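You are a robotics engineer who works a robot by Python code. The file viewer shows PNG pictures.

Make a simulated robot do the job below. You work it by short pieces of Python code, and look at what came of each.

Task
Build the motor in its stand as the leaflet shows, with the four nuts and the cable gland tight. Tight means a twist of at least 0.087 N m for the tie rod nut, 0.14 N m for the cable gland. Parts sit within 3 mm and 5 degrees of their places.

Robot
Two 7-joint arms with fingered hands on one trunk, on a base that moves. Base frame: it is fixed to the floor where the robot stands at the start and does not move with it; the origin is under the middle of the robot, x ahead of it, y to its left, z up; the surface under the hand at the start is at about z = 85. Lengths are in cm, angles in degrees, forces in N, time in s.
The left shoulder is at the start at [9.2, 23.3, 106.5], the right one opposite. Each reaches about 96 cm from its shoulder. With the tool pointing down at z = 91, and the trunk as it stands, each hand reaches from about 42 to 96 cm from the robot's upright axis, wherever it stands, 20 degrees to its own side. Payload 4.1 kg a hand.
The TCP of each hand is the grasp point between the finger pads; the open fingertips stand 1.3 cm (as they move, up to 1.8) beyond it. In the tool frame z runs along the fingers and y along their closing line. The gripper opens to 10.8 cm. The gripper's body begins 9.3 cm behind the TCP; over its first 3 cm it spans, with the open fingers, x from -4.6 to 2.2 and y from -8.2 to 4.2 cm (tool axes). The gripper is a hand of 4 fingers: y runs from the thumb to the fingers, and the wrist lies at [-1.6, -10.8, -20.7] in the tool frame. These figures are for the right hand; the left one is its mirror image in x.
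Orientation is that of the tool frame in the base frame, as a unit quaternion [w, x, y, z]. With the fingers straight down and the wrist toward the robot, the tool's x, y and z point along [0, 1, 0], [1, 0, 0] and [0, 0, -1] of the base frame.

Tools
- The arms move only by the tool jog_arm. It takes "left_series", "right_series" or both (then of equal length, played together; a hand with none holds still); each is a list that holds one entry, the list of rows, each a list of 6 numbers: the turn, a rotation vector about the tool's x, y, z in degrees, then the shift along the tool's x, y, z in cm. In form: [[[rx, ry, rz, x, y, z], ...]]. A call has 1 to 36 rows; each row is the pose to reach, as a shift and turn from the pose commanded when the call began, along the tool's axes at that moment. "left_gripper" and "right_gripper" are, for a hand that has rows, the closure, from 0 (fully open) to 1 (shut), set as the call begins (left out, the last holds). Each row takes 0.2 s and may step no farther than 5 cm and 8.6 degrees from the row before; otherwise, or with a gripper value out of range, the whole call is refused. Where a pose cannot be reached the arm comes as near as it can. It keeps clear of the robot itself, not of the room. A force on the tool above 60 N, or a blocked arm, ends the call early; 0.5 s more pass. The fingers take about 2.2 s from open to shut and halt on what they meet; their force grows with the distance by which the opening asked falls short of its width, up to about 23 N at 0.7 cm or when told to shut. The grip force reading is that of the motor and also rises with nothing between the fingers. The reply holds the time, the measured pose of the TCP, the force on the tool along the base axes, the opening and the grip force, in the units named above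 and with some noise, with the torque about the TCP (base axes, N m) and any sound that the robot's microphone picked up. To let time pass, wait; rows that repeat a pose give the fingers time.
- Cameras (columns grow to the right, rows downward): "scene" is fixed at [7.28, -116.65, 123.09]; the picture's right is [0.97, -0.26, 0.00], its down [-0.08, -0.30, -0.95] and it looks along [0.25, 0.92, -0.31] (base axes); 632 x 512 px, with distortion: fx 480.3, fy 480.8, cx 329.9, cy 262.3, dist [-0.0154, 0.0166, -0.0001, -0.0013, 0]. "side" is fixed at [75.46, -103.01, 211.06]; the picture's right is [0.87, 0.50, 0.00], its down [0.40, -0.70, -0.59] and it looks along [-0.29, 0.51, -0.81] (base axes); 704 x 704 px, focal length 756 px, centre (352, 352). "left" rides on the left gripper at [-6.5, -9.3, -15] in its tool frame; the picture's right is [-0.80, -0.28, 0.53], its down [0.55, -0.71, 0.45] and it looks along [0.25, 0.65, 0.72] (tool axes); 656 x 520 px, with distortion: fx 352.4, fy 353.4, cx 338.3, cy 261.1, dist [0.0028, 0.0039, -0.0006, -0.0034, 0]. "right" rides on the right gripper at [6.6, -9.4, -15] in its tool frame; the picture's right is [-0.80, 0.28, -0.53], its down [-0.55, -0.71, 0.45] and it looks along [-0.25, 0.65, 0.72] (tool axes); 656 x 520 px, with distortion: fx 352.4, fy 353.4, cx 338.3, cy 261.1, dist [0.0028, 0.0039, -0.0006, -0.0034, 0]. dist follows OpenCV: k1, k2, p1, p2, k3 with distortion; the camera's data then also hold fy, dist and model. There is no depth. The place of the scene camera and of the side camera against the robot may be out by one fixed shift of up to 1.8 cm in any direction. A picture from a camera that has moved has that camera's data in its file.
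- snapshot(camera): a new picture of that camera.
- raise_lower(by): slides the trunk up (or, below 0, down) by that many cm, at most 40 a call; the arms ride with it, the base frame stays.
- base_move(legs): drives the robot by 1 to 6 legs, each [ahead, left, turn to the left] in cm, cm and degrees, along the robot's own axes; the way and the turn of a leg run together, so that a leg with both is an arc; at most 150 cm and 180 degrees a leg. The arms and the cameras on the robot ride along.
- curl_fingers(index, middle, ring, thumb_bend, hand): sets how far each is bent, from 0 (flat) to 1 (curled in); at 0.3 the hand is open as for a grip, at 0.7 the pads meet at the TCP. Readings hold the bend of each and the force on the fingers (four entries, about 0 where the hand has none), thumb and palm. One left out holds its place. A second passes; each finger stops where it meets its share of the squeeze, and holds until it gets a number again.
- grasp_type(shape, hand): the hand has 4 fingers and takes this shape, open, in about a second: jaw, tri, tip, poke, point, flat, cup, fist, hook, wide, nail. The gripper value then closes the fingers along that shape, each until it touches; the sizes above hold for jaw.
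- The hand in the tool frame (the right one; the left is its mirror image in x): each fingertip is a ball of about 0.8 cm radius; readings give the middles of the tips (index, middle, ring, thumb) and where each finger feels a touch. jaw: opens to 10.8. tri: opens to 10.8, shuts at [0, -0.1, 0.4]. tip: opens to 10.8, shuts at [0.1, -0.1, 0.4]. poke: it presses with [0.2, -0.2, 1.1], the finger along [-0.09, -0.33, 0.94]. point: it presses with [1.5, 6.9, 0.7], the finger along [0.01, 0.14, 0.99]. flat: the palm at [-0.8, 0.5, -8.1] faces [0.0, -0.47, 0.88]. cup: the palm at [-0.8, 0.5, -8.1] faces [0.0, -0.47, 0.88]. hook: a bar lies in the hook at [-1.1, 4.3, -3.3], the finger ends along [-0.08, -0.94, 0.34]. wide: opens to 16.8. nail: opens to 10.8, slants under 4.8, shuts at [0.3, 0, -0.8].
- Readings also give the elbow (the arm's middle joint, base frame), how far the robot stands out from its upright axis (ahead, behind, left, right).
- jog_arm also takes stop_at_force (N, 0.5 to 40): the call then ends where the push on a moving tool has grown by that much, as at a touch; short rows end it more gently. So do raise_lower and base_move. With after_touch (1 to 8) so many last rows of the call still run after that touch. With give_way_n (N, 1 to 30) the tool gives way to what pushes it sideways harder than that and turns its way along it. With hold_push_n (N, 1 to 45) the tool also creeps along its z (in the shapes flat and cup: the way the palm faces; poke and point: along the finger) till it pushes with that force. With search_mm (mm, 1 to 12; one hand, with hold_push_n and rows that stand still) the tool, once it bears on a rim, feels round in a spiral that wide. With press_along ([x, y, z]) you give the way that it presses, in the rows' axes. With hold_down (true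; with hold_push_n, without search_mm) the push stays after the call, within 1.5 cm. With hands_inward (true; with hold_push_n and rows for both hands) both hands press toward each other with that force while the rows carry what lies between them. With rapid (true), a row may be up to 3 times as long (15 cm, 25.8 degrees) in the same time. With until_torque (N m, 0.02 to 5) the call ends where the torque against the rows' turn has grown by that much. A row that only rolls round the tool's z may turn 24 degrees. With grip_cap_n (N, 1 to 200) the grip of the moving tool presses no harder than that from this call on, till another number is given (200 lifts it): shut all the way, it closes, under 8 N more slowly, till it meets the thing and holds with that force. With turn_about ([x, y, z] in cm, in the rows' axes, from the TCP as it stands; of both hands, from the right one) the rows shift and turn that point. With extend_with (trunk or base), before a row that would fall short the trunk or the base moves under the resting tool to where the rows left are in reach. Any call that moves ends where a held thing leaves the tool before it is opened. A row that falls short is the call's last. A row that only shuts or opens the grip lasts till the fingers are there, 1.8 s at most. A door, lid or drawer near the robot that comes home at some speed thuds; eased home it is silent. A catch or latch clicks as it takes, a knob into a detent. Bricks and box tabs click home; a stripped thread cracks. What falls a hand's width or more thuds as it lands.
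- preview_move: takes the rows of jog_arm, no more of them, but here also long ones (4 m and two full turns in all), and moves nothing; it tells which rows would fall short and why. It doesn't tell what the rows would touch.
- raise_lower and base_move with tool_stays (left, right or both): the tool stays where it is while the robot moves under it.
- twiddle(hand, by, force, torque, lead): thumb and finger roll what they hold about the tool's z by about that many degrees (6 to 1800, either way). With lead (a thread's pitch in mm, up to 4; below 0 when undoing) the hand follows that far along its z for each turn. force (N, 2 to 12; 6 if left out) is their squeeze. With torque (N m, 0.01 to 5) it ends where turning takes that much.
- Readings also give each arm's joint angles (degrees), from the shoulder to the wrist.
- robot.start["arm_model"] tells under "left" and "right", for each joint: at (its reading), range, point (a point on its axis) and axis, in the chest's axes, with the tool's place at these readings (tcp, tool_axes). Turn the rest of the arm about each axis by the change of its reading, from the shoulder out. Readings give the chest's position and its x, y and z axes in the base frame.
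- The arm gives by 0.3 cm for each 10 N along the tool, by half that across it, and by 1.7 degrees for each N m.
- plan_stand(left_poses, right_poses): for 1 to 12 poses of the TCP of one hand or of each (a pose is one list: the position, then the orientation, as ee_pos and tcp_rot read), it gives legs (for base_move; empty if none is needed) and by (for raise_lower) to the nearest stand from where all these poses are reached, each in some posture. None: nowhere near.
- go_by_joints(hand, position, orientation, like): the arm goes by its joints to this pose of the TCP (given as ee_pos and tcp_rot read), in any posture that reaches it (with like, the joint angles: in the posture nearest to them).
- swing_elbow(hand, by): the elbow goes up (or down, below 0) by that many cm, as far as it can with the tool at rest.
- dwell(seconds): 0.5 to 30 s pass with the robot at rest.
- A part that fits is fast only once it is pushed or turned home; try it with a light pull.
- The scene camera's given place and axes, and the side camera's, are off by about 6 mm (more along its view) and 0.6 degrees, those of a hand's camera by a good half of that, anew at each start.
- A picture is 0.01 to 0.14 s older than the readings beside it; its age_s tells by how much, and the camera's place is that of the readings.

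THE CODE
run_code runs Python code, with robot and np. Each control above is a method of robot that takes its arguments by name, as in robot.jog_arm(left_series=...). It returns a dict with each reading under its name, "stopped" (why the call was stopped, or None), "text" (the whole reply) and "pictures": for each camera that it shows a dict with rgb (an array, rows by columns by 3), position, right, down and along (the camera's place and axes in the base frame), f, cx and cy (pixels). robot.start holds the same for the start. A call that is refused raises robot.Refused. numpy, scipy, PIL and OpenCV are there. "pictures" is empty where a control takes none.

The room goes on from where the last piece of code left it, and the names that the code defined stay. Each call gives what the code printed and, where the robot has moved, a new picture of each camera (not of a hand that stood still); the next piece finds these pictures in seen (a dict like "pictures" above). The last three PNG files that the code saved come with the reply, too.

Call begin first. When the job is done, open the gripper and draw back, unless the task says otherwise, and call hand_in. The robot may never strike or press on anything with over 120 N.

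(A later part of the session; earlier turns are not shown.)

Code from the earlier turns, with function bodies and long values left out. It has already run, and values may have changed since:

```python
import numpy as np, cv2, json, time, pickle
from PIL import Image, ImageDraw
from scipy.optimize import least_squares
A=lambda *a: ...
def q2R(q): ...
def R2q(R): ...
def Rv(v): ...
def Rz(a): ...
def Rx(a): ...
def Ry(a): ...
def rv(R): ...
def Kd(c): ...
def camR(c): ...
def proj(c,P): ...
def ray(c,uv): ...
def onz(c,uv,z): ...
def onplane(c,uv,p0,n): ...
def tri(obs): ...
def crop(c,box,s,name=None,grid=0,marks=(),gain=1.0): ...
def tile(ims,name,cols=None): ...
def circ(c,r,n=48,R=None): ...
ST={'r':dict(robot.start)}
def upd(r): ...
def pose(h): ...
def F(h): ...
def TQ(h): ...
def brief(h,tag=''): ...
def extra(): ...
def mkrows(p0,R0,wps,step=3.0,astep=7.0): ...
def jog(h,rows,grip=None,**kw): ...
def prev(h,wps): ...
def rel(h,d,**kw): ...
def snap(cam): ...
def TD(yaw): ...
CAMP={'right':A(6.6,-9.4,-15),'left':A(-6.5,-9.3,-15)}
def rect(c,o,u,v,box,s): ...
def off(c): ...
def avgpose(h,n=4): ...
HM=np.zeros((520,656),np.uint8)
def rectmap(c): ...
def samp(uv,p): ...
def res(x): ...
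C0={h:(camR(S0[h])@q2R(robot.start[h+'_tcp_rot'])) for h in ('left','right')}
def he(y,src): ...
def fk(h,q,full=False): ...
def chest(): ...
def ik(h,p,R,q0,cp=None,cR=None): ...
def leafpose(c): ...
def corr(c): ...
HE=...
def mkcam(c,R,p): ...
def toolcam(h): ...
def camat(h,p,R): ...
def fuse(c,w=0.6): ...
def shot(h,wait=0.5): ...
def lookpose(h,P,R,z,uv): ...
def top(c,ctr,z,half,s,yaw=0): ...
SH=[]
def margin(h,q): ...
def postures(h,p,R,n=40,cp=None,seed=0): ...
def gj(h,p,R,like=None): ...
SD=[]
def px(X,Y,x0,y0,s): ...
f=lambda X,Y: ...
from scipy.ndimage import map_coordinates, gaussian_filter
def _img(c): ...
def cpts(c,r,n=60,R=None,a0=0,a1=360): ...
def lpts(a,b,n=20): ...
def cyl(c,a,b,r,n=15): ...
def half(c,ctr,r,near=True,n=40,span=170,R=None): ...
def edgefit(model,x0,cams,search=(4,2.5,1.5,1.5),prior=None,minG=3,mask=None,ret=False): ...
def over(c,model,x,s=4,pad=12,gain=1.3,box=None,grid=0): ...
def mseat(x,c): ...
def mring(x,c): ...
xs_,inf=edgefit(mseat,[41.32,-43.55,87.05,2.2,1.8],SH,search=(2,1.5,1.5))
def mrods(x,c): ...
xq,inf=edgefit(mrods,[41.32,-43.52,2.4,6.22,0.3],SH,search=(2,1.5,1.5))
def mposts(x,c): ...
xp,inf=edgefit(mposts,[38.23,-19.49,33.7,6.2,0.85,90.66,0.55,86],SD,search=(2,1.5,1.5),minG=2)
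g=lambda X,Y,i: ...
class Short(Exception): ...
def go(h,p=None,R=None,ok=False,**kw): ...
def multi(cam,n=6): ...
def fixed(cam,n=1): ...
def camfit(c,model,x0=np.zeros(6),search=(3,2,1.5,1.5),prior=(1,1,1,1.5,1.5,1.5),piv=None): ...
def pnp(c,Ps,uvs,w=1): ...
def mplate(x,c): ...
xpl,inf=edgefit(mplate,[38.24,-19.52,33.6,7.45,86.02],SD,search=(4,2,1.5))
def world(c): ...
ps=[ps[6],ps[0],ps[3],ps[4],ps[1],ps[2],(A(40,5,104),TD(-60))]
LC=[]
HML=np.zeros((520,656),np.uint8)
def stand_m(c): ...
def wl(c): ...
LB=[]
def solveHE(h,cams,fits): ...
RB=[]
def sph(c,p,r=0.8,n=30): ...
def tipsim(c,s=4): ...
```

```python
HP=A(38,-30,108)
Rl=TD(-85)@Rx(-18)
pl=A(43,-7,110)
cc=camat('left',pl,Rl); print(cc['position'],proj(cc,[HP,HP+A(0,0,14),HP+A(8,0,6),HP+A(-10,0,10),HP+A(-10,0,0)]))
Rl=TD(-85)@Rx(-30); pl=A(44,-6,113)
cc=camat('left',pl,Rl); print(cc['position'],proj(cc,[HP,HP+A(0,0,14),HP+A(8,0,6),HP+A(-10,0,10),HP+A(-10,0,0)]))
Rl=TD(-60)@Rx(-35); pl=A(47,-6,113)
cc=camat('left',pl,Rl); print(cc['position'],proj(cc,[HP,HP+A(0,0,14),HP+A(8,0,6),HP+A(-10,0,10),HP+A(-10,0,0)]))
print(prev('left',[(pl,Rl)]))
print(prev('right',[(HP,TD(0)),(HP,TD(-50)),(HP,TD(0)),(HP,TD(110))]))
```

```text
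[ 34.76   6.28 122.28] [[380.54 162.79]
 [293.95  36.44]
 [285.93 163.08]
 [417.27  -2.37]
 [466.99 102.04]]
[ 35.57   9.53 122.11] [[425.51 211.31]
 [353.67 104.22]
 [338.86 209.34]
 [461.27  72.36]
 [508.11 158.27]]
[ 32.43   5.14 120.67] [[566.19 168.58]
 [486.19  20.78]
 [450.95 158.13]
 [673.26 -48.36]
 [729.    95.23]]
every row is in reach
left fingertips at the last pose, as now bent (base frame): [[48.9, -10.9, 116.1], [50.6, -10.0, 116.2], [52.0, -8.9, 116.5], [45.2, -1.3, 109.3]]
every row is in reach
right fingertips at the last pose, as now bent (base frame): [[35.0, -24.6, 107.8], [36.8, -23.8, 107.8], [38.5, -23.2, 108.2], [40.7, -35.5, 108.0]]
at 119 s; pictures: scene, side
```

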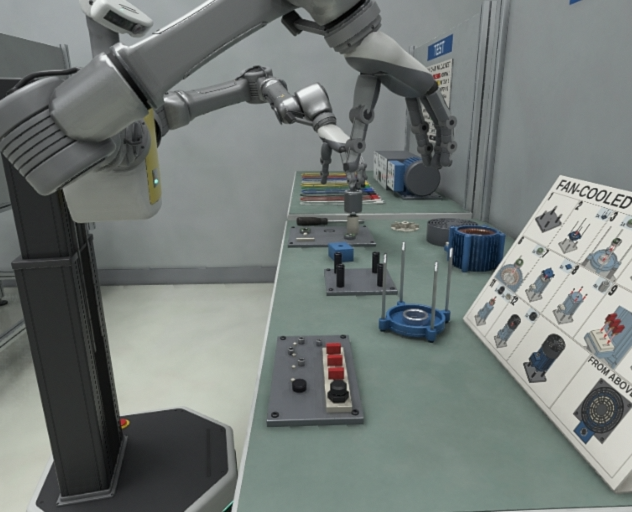

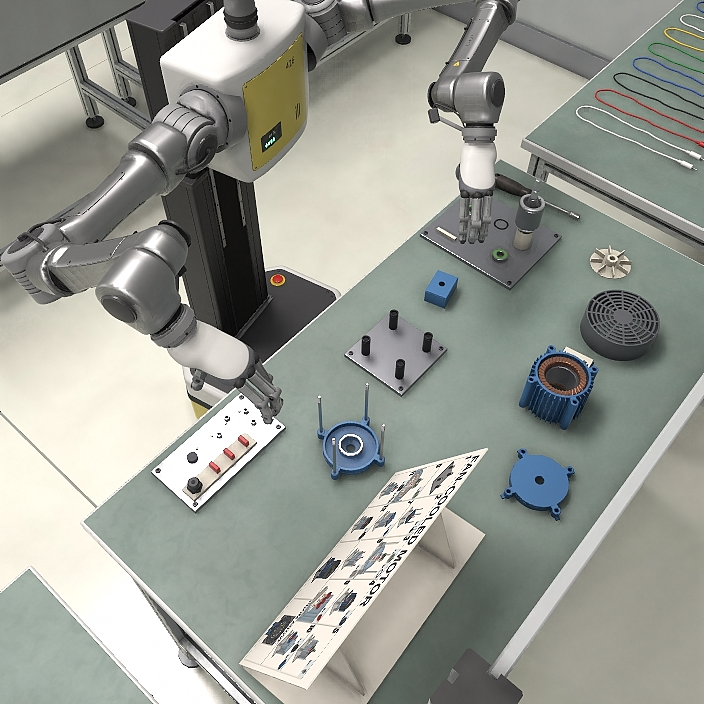

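```python
HP=A(36,0,108); Rr=TD(72)@Rx(-35); pr=HP+A(6,-21,4)
cc=camat('right',pr,Rr); print(cc['position'],proj(cc,[HP,HP+A(0,0,14),HP+A(8,0,6),HP+A(-10,0,10),HP+A(-10,0,0)]))
print(prev('left',[(A(40,30,128),TD(-40)),(HP,TD(-110)),(HP,TD(-50)),(HP,TD(0)),(HP,TD(50))]))
print(prev('right',[(pr,Rr)]))
go('left',A(40,35,128),TD(-40),via=[(A(40,5,120),TD(-50))])
go('right',pr,Rr)
BG=shot('right')
r=upd(robot.grasp_type(shape='tip',hand='left'))
go('left',HP,TD(-110),via=[(A(36,6,120),TD(-80))],grip=0.62)
HV=[]
for y in range(-110,51,20):
    go('left',HP,TD(y),quiet=True); c=shot('right'); c['op'],c['oR']=pose('left'); HV.append(c)
brief('left'); print(ST['r']['left_fingertips'])
tile([crop(c,(0,0,400,330),0.9) for c in HV+[BG]],'a.png',5)
```

```text
[ 30.87 -33.8  118.79] [[193.75 202.84]
 [278.25  68.35]
 [299.63 195.39]
 [130.34  17.32]
 [ 69.45 136.37]]
every row is in reach
left fingertips at the last pose, as now bent (base frame): [[40.7, 4.2, 107.6], [39.3, 5.5, 107.6], [37.9, 6.7, 108.0], [31.6, -4.1, 107.8]]
every row is in reach
right fingertips at the last pose, as now bent (base frame): [[42.7, -15.8, 115.4], [44.5, -16.3, 115.5], [46.1, -17.0, 115.8], [41.1, -25.9, 108.5]]
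[l] t=122 p=[ 40.3   35.07 128.12] yaw=-39.9 tilt=0.1 F=[ 0.  -0.2 -0.2] T=[-0.01  0.03  0.  ] w=10.79 g=0.1 ff=[0.0, 0.0, 0.0, 0.0, 0.0, 0.1]  left joints allow a turn about the tool's z of: [90.0, -180.0]
[r] t=126 p=[ 42.11 -20.99 112.16] yaw=72.1 tilt=35.0 F=[ 0.   0.5 -0.3] T=[ 0.03 -0.01 -0.04] w=10.78 g=0.0 ff=[0.0, 0.0, 0.0, 0.0, 0.0, 0.0]  right joints allow a turn about the tool's z of: [190.0, -150.0]
[l] t=132 p=[ 35.96  -0.05 107.96] yaw=-110.1 tilt=0.2 F=[ 0.5 -0.8 -0.5] T=[-0.03  0.02  0.01] w=4.16 g=0.1 ff=[0.0, 0.0, 0.0, 0.0, 0.0, 0.0]  left joints allow a turn about the tool's z of: [150.0, -200.0]
[l] t=146 p=[ 36.13   0.02 108.04] yaw=49.9 tilt=0.3 F=[ 0.6 -0.3 -0.4] T=[0.   0.02 0.04] w=4.16 g=0.0 ff=[0.0, 0.0, 0.0, 0.0, 0.0, 0.0]  taken
[[-0.05, 2.83, 0.38], [1.01, -0.41, -5.09], [2.74, -0.79, -5.89], [0.22, -2.82, 0.32]]
at 146 s; pictures: scene, right, left, side, a.png
```

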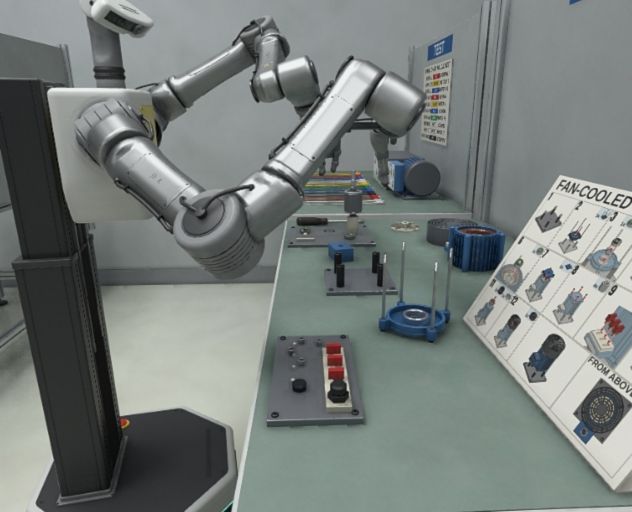

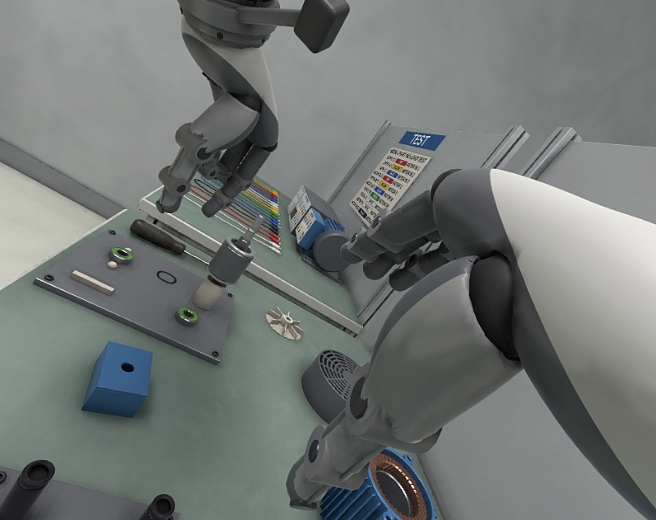

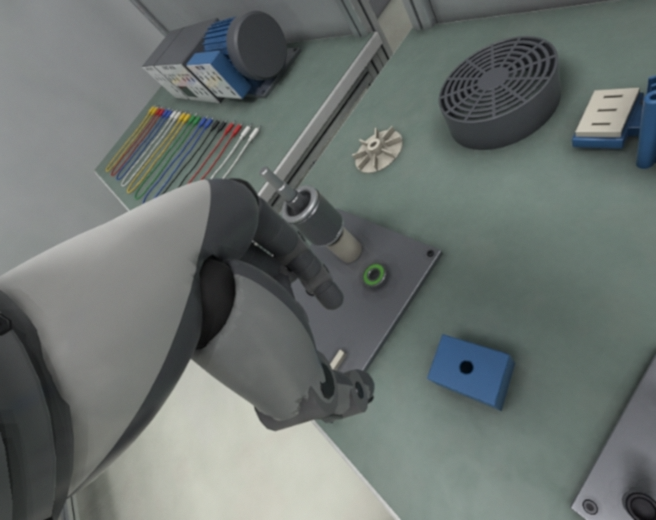

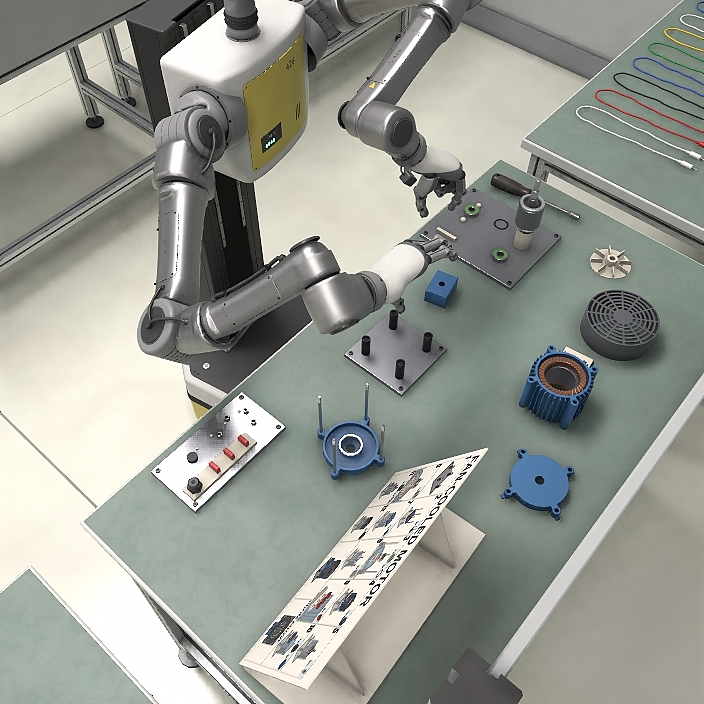

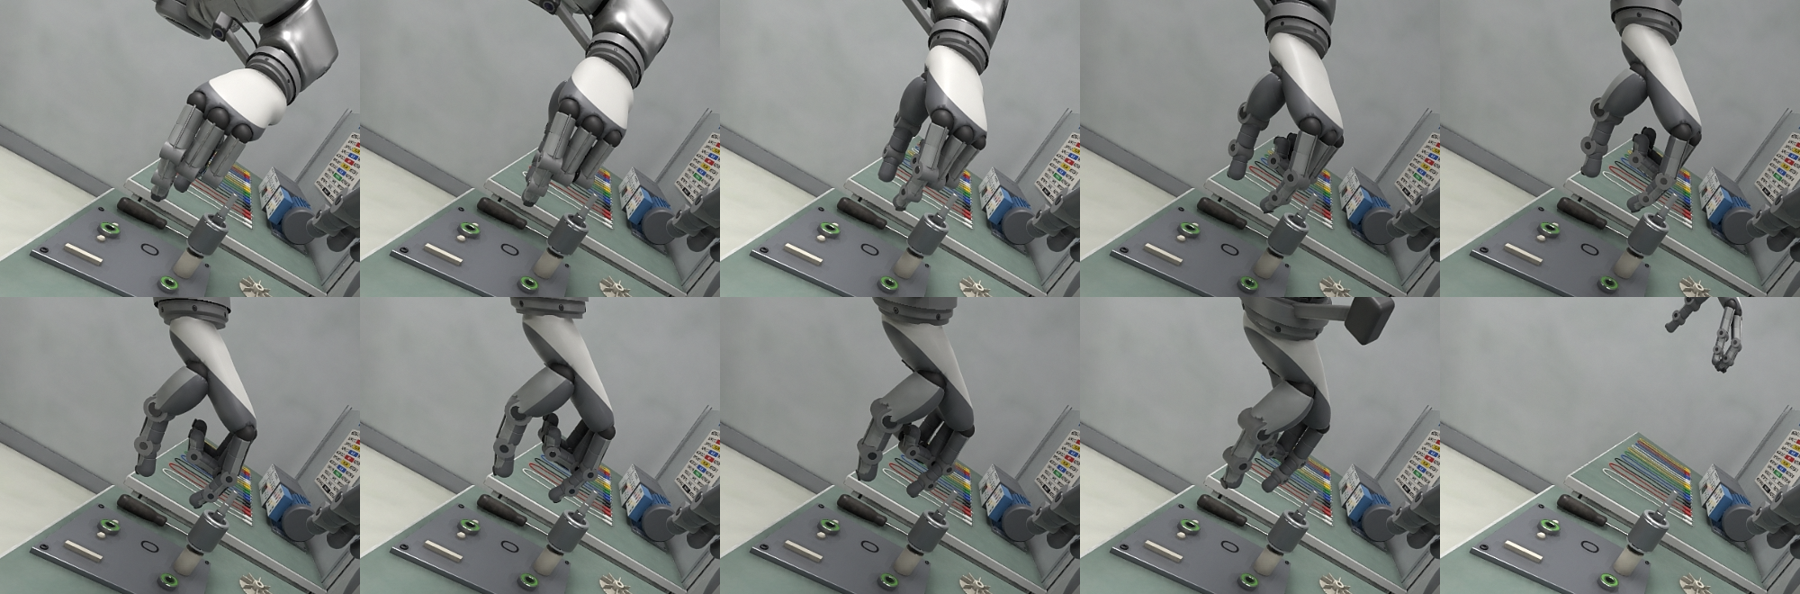

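```python
from scipy.ndimage import binary_fill_holes, binary_closing, binary_opening, distance_transform_edt
def sil(c,bg):
    a=gaussian_filter(c['rgb'].astype(float),(.7,.7,0)); b=gaussian_filter(bg['rgb'].astype(float),(.7,.7,0))
    k=np.median(a[20:120,10:100]/b[20:120,10:100],axis=(0,1))
    d=np.abs(a-b*k).max(2)>9
    d=binary_closing(d,iterations=2); 
    from scipy.ndimage import label
    f=binary_fill_holes(d)&~d; L,n=label(f)
    for i in range(1,n+1):
        if (L==i).sum()<250: d[L==i]=True
    return d
res_=0.1
gx=np.arange(-7,7,res_); gy=np.arange(-13,9,res_); gz=np.arange(-16,2,0.25)
G=np.stack(np.meshgrid(gx,gy,gz,indexing='ij'),-1)  # right-hand coords
Gl=G.reshape(-1,3)*A(-1,1,1); votes=np.zeros(len(Gl),int); sm=[]
for c in HV:
    m=sil(c,BG); sm.append(Image.fromarray((m[:300,100:400]*255).astype(np.uint8)).convert('RGB'))
    u=proj(c,Gl@c['oR'].T+c['op']).round().astype(int)
    ins=(u[:,0]>=0)&(u[:,0]<656)&(u[:,1]>=0)&(u[:,1]<520)
    out=np.zeros(len(Gl),bool); out[ins]=~m[u[ins,1],u[ins,0]]; votes+=out
HULL=(votes==0).reshape(G.shape[:3])
import matplotlib; matplotlib.use('Agg'); import matplotlib.pyplot as plt
fig,ax=plt.subplots(2,5,figsize=(15,8.4))
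for a,(z0,z1) in zip(ax.ravel(),[(-2,1),(-4,-2),(-6,-4),(-8,-6),(-10,-8),(-11,-10),(-12,-11),(-13,-12),(-14,-13),(-13,1)]):
    a.imshow(HULL[:,:,(gz>=z0)&(gz<z1)].any(2).T,origin='lower',extent=(gx[0],gx[-1],gy[0],gy[-1]),cmap='gray_r'); a.set_title(f'{z0}..{z1}'); a.add_patch(plt.Circle((0,0),6.24,fill=False,color='r')); a.grid(alpha=.3)
plt.tight_layout(); plt.savefig('a.png',dpi=90); plt.close()
tile([s.resize((200,200)) for s in sm],'b.png',9)
```

```text
Traceback (most recent call last):
  File "code28", line 22, in <module>
    import matplotlib; matplotlib.use('Agg'); import matplotlib.pyplot as plt
    ^^^^^^^^^^^^^^^^^
ModuleNotFoundError: No module named 'matplotlib'
at 146 s; pictures: none, as the robot has not moved
```

```python
ims=[]
for z0,z1 in [(-2,1),(-4,-2),(-6,-4),(-8,-6),(-10,-8),(-11,-10),(-12,-11),(-13,-12),(-14,-13),(-13,1)]:
    m=HULL[:,:,(gz>=z0)&(gz<z1)].any(2).T[::-1]
    im=Image.fromarray((255-m*150).astype(np.uint8)).convert('RGB').resize((280,440),Image.NEAREST); d=ImageDraw.Draw(im)
    T=lambda x,y:((x+7)*20,(9-y)*20)
    for k in range(-6,7,2): d.line([T(k,-13),T(k,9)],fill=(200,200,255))
    for k in range(-12,9,2): d.line([T(-7,k),T(7,k)],fill=(200,200,255))
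    d.ellipse([T(-6.24,6.24),T(6.24,-6.24)],outline='red'); d.text((4,4),f'{z0}..{z1}',fill='black'); ims.append(im)
tile(ims,'a.png',5)
tile([s.resize((170,170)) for s in sm],'b.png',9)
```

```text
at 146 s; pictures: a.png, b.png
```

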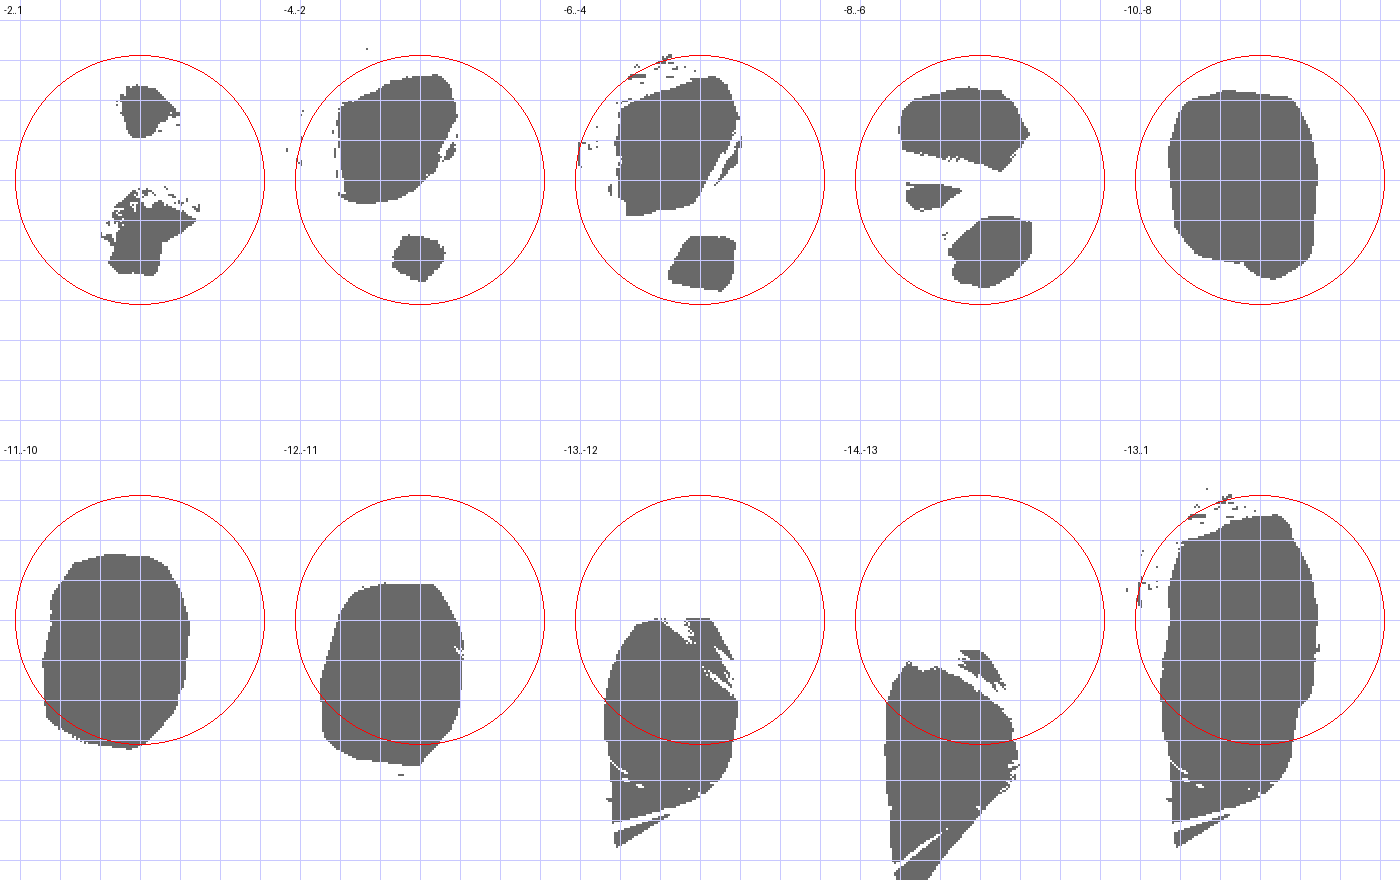

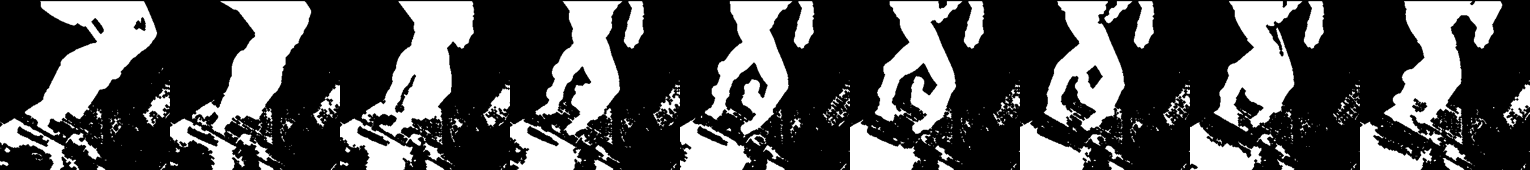

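```python
np.savez('hull.npz',HULL=HULL,gx=gx,gy=gy,gz=gz)
go('right',A(38,-36,112),TD(47))
print(ST['r']['right_joint angles'],ST['r']['right_elbow'])
go('left',A(40,3,104),TD(-70)@Rx(-10),via=[(A(36,0,110),TD(-20))],grip=0.95)
print(ST['r']['left_joint angles'],ST['r']['left_elbow'])
r=upd(robot.grasp_type(shape='wide',hand='right')); print(r['right_gripper_width'],r['right_fingertips'])
Z=[0]*6
for g_ in (0.15,0.25,0.38,0.22):
    r=jog('right',[Z]*3,grip=g_); print(g_,r['right_gripper_width'],r['right_fingertips'],r['right_bend'])
```

```text
[r] t=148 p=[ 37.91 -36.21 111.96] yaw=47.3 tilt=0.3 F=[-0.6  0.5  0.1] T=[0.   0.04 0.01] w=10.78 g=0.1 ff=[0.1, 0.0, 0.1, 0.0, 0.0, 0.1]  right joints allow a turn about the tool's z of: [180.0, -150.0]
[35.0, 83.2, -3.6, 108.0, 106.1, -83.1, -13.0] [1.65, -52.87, 117.15]
[l] t=152 p=[ 39.99   3.1  104.02] yaw=-70.0 tilt=10.0 F=[ 0.5  0.  -0.6] T=[ 0.02 -0.01 -0.02] w=0.51 g=0.0 ff=[0.1, 0.0, 0.0, 0.0, 0.0, 0.0]  left joints allow a turn about the tool's z of: [0.0, -180.0]
[101.5, 52.9, -96.4, 120.7, 74.2, -24.3, 33.3] [23.58, 48.15, 131.97]
15.6 [[0.89, 8.95, -1.85], [-0.92, 8.89, -1.57], [-2.82, 8.81, -1.91], [-1.06, -8.84, -1.28]]
0.15 14.34 [[0.93, 7.92, -0.83], [-1.06, 7.87, -0.7], [-2.74, 7.96, -1.11], [-0.97, -7.99, -0.61]] [0.21, 0.21, 0.2, 0.0]
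0.25 12.69 [[0.82, 7.03, -0.19], [-0.99, 7.07, -0.09], [-2.69, 7.1, -0.51], [-0.81, -6.99, -0.45]] [0.26, 0.26, 0.25, 0.02]
0.38 10.56 [[0.84, 6.0, 0.36], [-0.97, 6.0, 0.51], [-2.76, 6.08, -0.07], [-0.73, -6.08, 0.17]] [0.31, 0.31, 0.32, 0.31]
0.22 13.24 [[0.9, 7.3, -0.21], [-1.02, 7.28, -0.27], [-2.65, 7.41, -0.65], [-0.96, -7.27, -0.44]] [0.25, 0.24, 0.23, 0.0]
at 159 s; pictures: scene, right, left, side
```

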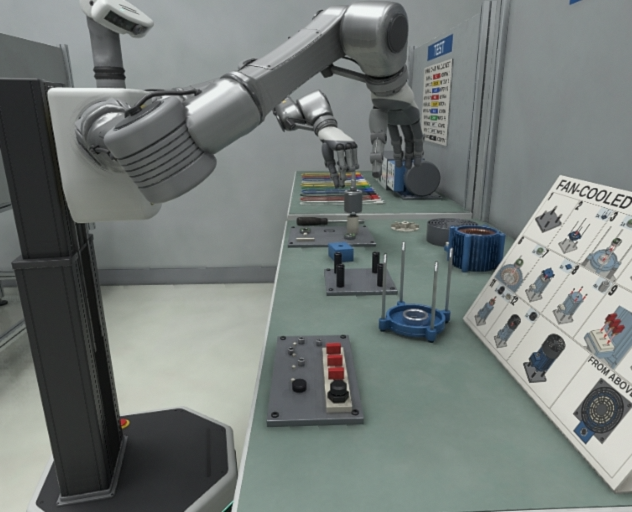

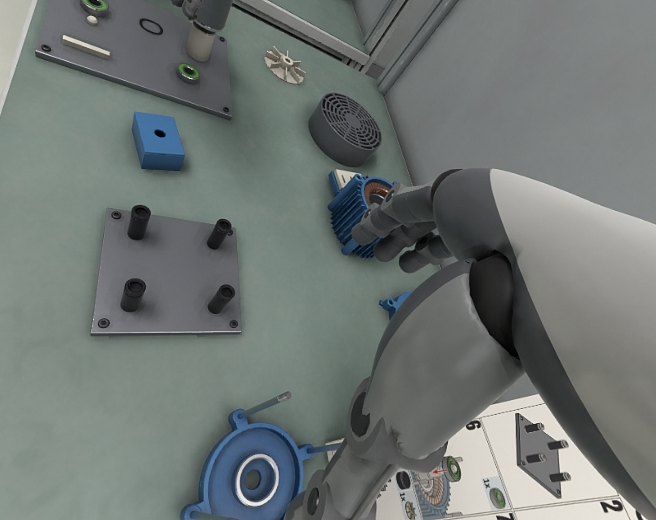

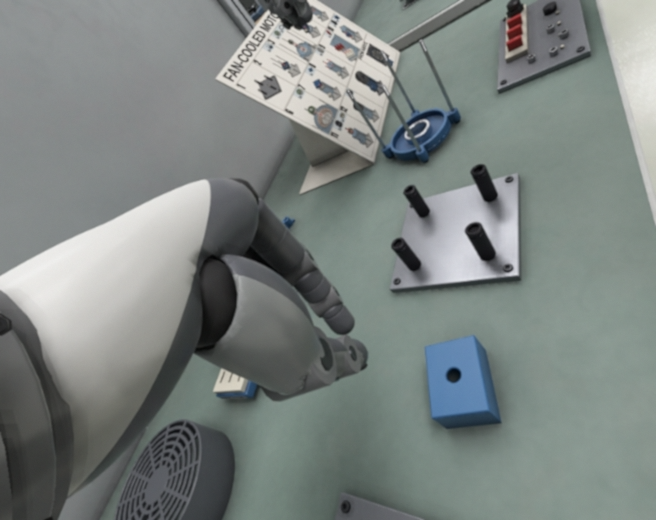

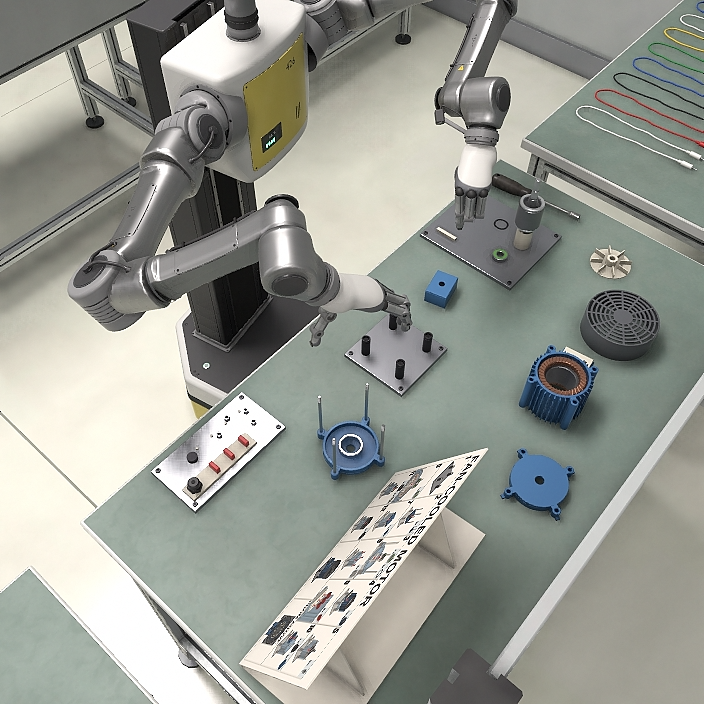

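```python
lib8=r'''
Z=[0]*6
def nudge(h,d=(0,0,0),rot=(0,0,0),about=None,n=None,hold=1,quiet=False,step=1.0,**kw):
    """relative move in base axes from the commanded pose; rot (deg, base axes) about the point `about`"""
    p,R=pose(h); d=A(d); rot=A(rot); ab=p if about is None else A(about)
    n=n or max(1,int(np.ceil(max(np.linalg.norm(d)/step,np.linalg.norm(rot)/5))))
    rows=[]
    for k in range(1,n+1):
        Q=Rv(rot*k/n); pk=Q@(p-ab)+ab+d*k/n
        rows.append(list(R.T@rot*k/n)+list(R.T@(pk-p)))
    r=jog(h,rows+[rows[-1]]*hold,**kw)
    if not quiet: brief(h)
    return r
def locate(c,model,search=(4,2.5,1.5,1.5),prior=(.15,.15,.15,.12,.12,.12),quiet=False):
    if 'mask' not in c: c['mask']=HM if c['hand']=='right' else HML
    d,y,inf=camfit(c,model,search=search,prior=prior); h=c['hand']
    d['tR']=camR(d).T@HE[h]['Rc']; d['tp']=d['position']-d['tR']@HE[h]['pc']
    if not quiet: print('  locate',y,inf)
    return d
def err(c,p,R): return A(p)-c['tp'], rv(R@c['tR'].T)
'''
open('lib8.py','w').write(lib8); exec(lib8)
SC=A(41.33,-43.53); Rg=TD(47.3); pg=np.r_[SC,86.5]+1.2*Rg[:,0]
print(prev('right',[(pg+A(0,0,16),Rg),(pg,Rg),(pg+A(0,0,8),Rg),(A(37,-19.3,94),TD(78.6))]))
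go('right',pg+A(0,0,15.5),Rg,via=[(pg+A(0,0,22),Rg)],grip=0.28)
shm=lambda c: mrods(xq,c)+[cpts((41.33,-43.53,86.92),4.77,60),half(c,(41.33,-43.53,86.92),5.23,False)]+mseat(xs_,c)+stand_m(c)
c=locate(shot('right'),shm); e,er=err(c,pg+A(0,0,15.5),Rg); print(e,er)
nudge('right',e,er)
c=locate(shot('right'),shm); e,er=err(c,pg+A(0,0,15.5),Rg); print(e,er)
r=nudge('right',(0,0,-8),stop_at_force=3)
c=locate(shot('right'),shm); e,er=err(c,pg+A(0,0,7.5),Rg); print(e,er,ST['r']['right_joint angles'])
tile([crop(fixed('scene'),(350,130,520,350),4),crop(shot('left'),(330,0,520,220),4)],'a.png')
```

```text
every row is in reach
right fingertips at the last pose, as now bent (base frame): [[37.6, -12.0, 94.3], [39.5, -12.4, 94.3], [41.2, -12.6, 94.7], [36.5, -26.7, 94.4]]
[r] t=161 p=[ 40.4  -42.68 102.06] yaw=47.4 tilt=0.4 F=[ 0.5  0.6 -0.4] T=[ 0.    0.01 -0.02] w=12.16 g=0.0 ff=[0.0, 0.0, 0.0, 0.0, 0.0, 0.0]  right joints allow a turn about the tool's z of: [180.0, -150.0]
  locate [ 0.02  0.27  0.16  0.24 -0.11  0.04] used 507/568 med 0.25px in 0.89
[ 0.08  0.08 -0.11] [-0.22  0.54  0.03]
[r] t=162 p=[ 40.51 -42.49 102.  ] yaw=47.4 tilt=0.7 F=[-0.1 -0.1  0.6] T=[ 0.    0.02 -0.02] w=12.16 g=0.0 ff=[0.0, 0.0, 0.1, 0.0, 0.1, 0.1]  right joints allow a turn about the tool's z of: [190.0, -150.0]
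  locate [0.07 0.2  0.19 0.14 0.   0.11] used 511/568 med 0.26px in 0.85
[-0.05 -0.   -0.07] [ 0.35 -0.3   0.02]
[r] t=166 p=[ 40.56 -42.62  93.9 ] yaw=47.4 tilt=0.6 F=[ 0.1 -0.2 -0.1] T=[-0.02 -0.01 -0.04] w=12.16 g=0.1 ff=[0.0, 0.0, 0.1, 0.0, 0.0, 0.0]  right joints allow a turn about the tool's z of: [180.0, -150.0]
  locate [-0.17  0.27  0.22  0.15  0.02  0.21] used 447/568 med 0.33px in 0.75
[-0.07  0.    0.04] [ 0.17 -0.21  0.06] [21.9, 75.6, -8.7, 98.6, 97.6, -72.4, -30.8]
at 167 s; pictures: scene, right, side, a.png
```

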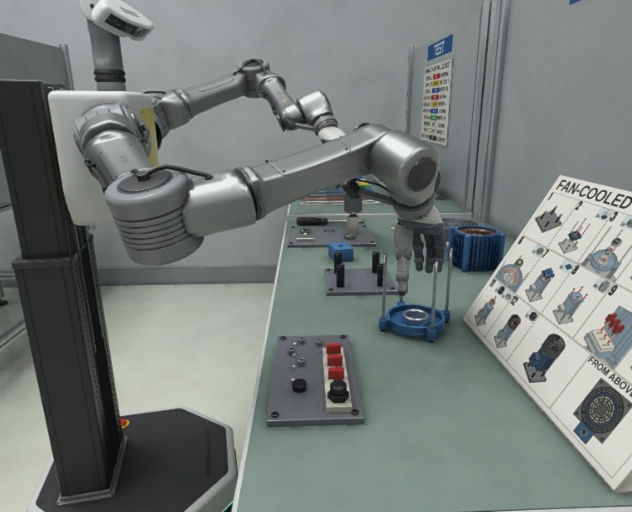

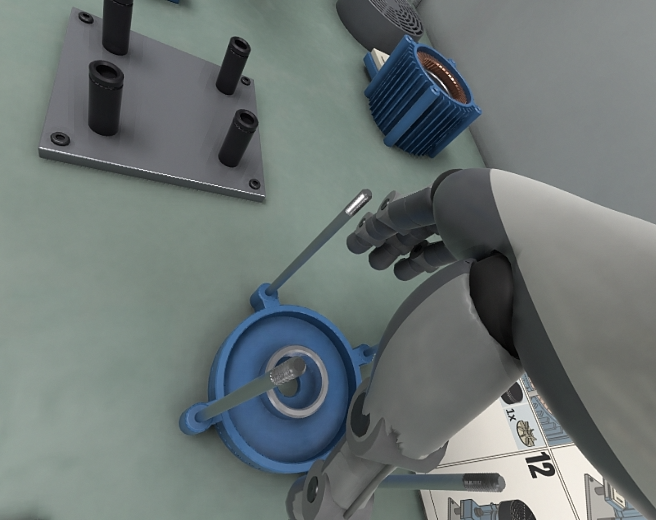

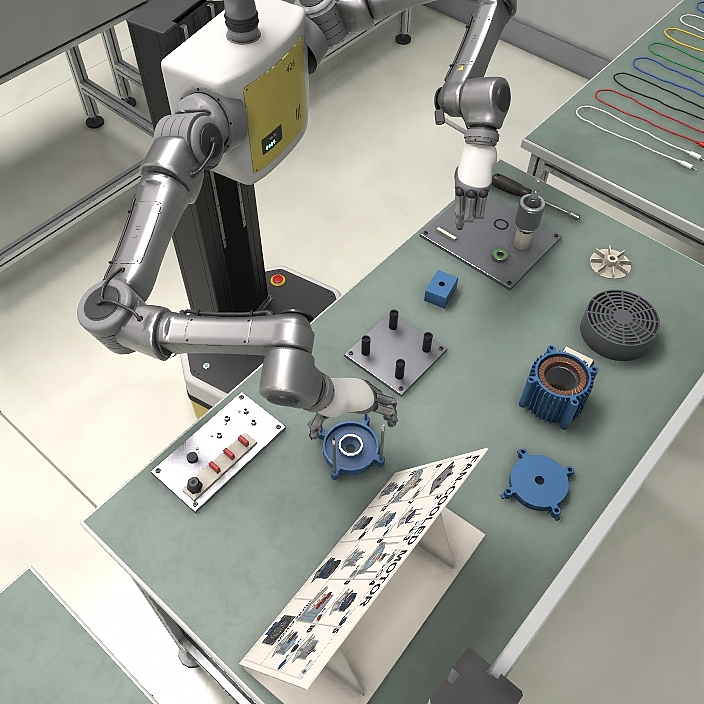

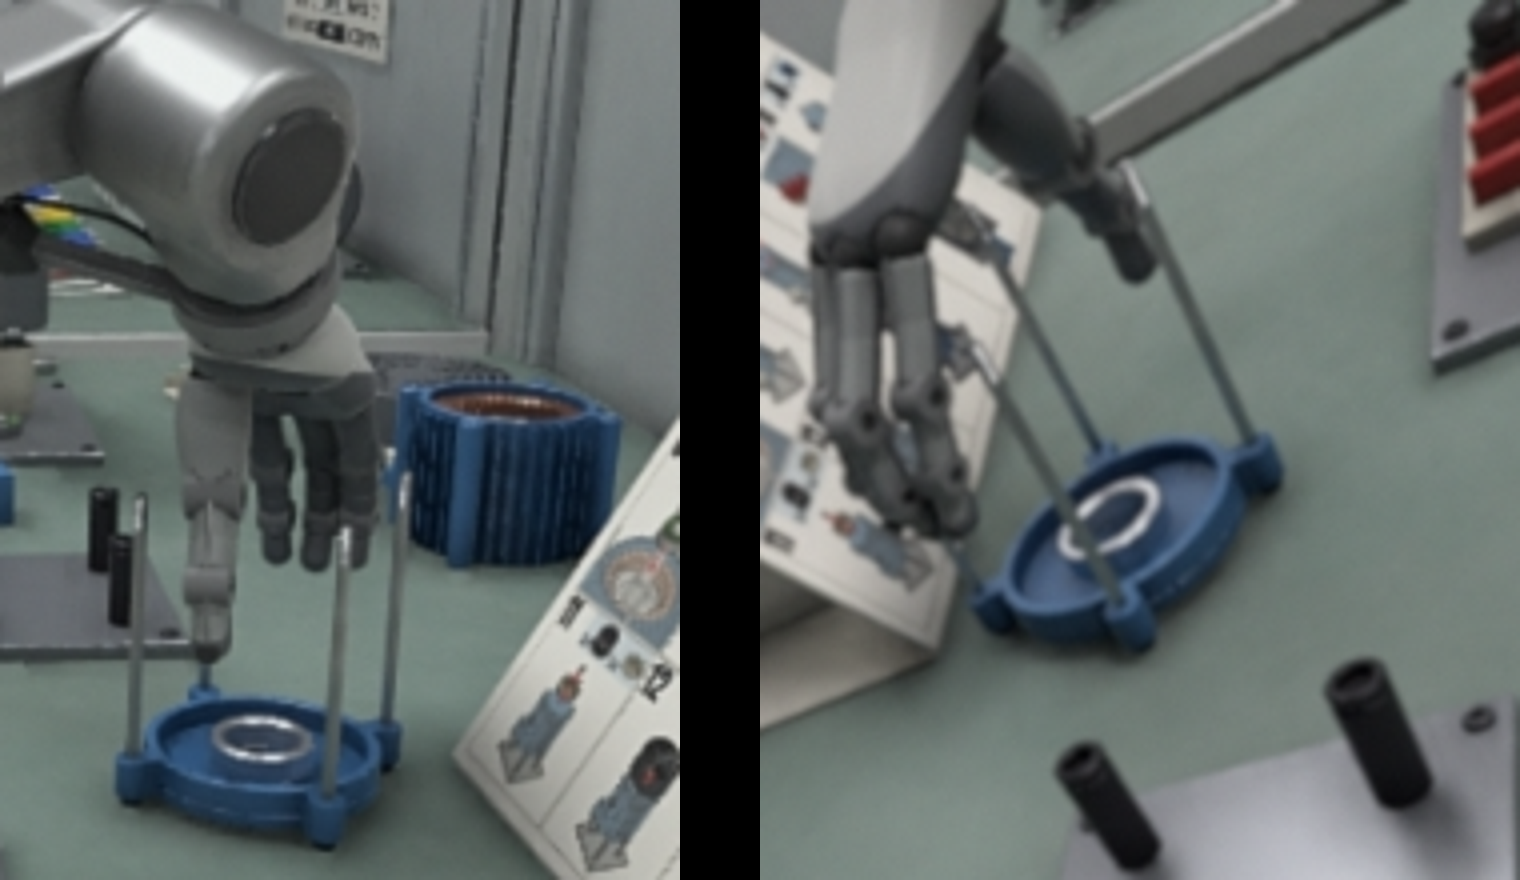

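```python
SH.append(c)
r=nudge('right',(-0.05,0,-4),stop_at_force=2.5)
c=locate(shot('right'),shm); e,er=err(c,pg+A(0,0,3.5),Rg); print(e,er); SH.append(c)
if not r['stopped']:
    r=nudge('right',(0,0,-3.4),stop_at_force=2.5,step=0.5)
    c=locate(shot('right'),shm); e,er=err(c,pg,Rg); print(e,er); SH.append(c)
tile([crop(fixed('scene'),(350,160,520,350),4),crop(shot('left'),(330,0,520,190),4)],'a.png')
```

```text
[r] t=169 p=[ 40.53 -42.58  89.89] yaw=47.4 tilt=0.6 F=[-0.5  0.   0.4] T=[-0.01 -0.02  0.01] w=12.16 g=0.0 ff=[0.0, 0.0, 0.0, 0.1, 0.0, 0.0]  right joints allow a turn about the tool's z of: [180.0, -150.0]
  locate [-0.19  0.1   0.25  0.18  0.    0.25] used 346/568 med 0.41px in 0.64
[0.   0.01 0.09] [ 0.09 -0.49  0.12]
[r] t=172 p=[ 40.43 -42.6   86.62] yaw=47.4 tilt=0.6 F=[-0.7 -0.2  0. ] T=[ 0.   -0.02  0.  ] w=12.16 g=0.1 ff=[0.0, 0.0, 0.0, 0.0, 0.1, 0.0]  right joints allow a turn about the tool's z of: [180.0, -150.0]
  locate [-0.05  0.12  0.45  0.06 -0.1   0.21] used 222/568 med 0.39px in 0.65
[-0.01  0.06 -0.08] [ 0.25 -0.46  0.28]
at 173 s; pictures: scene, right, side, a.png
```

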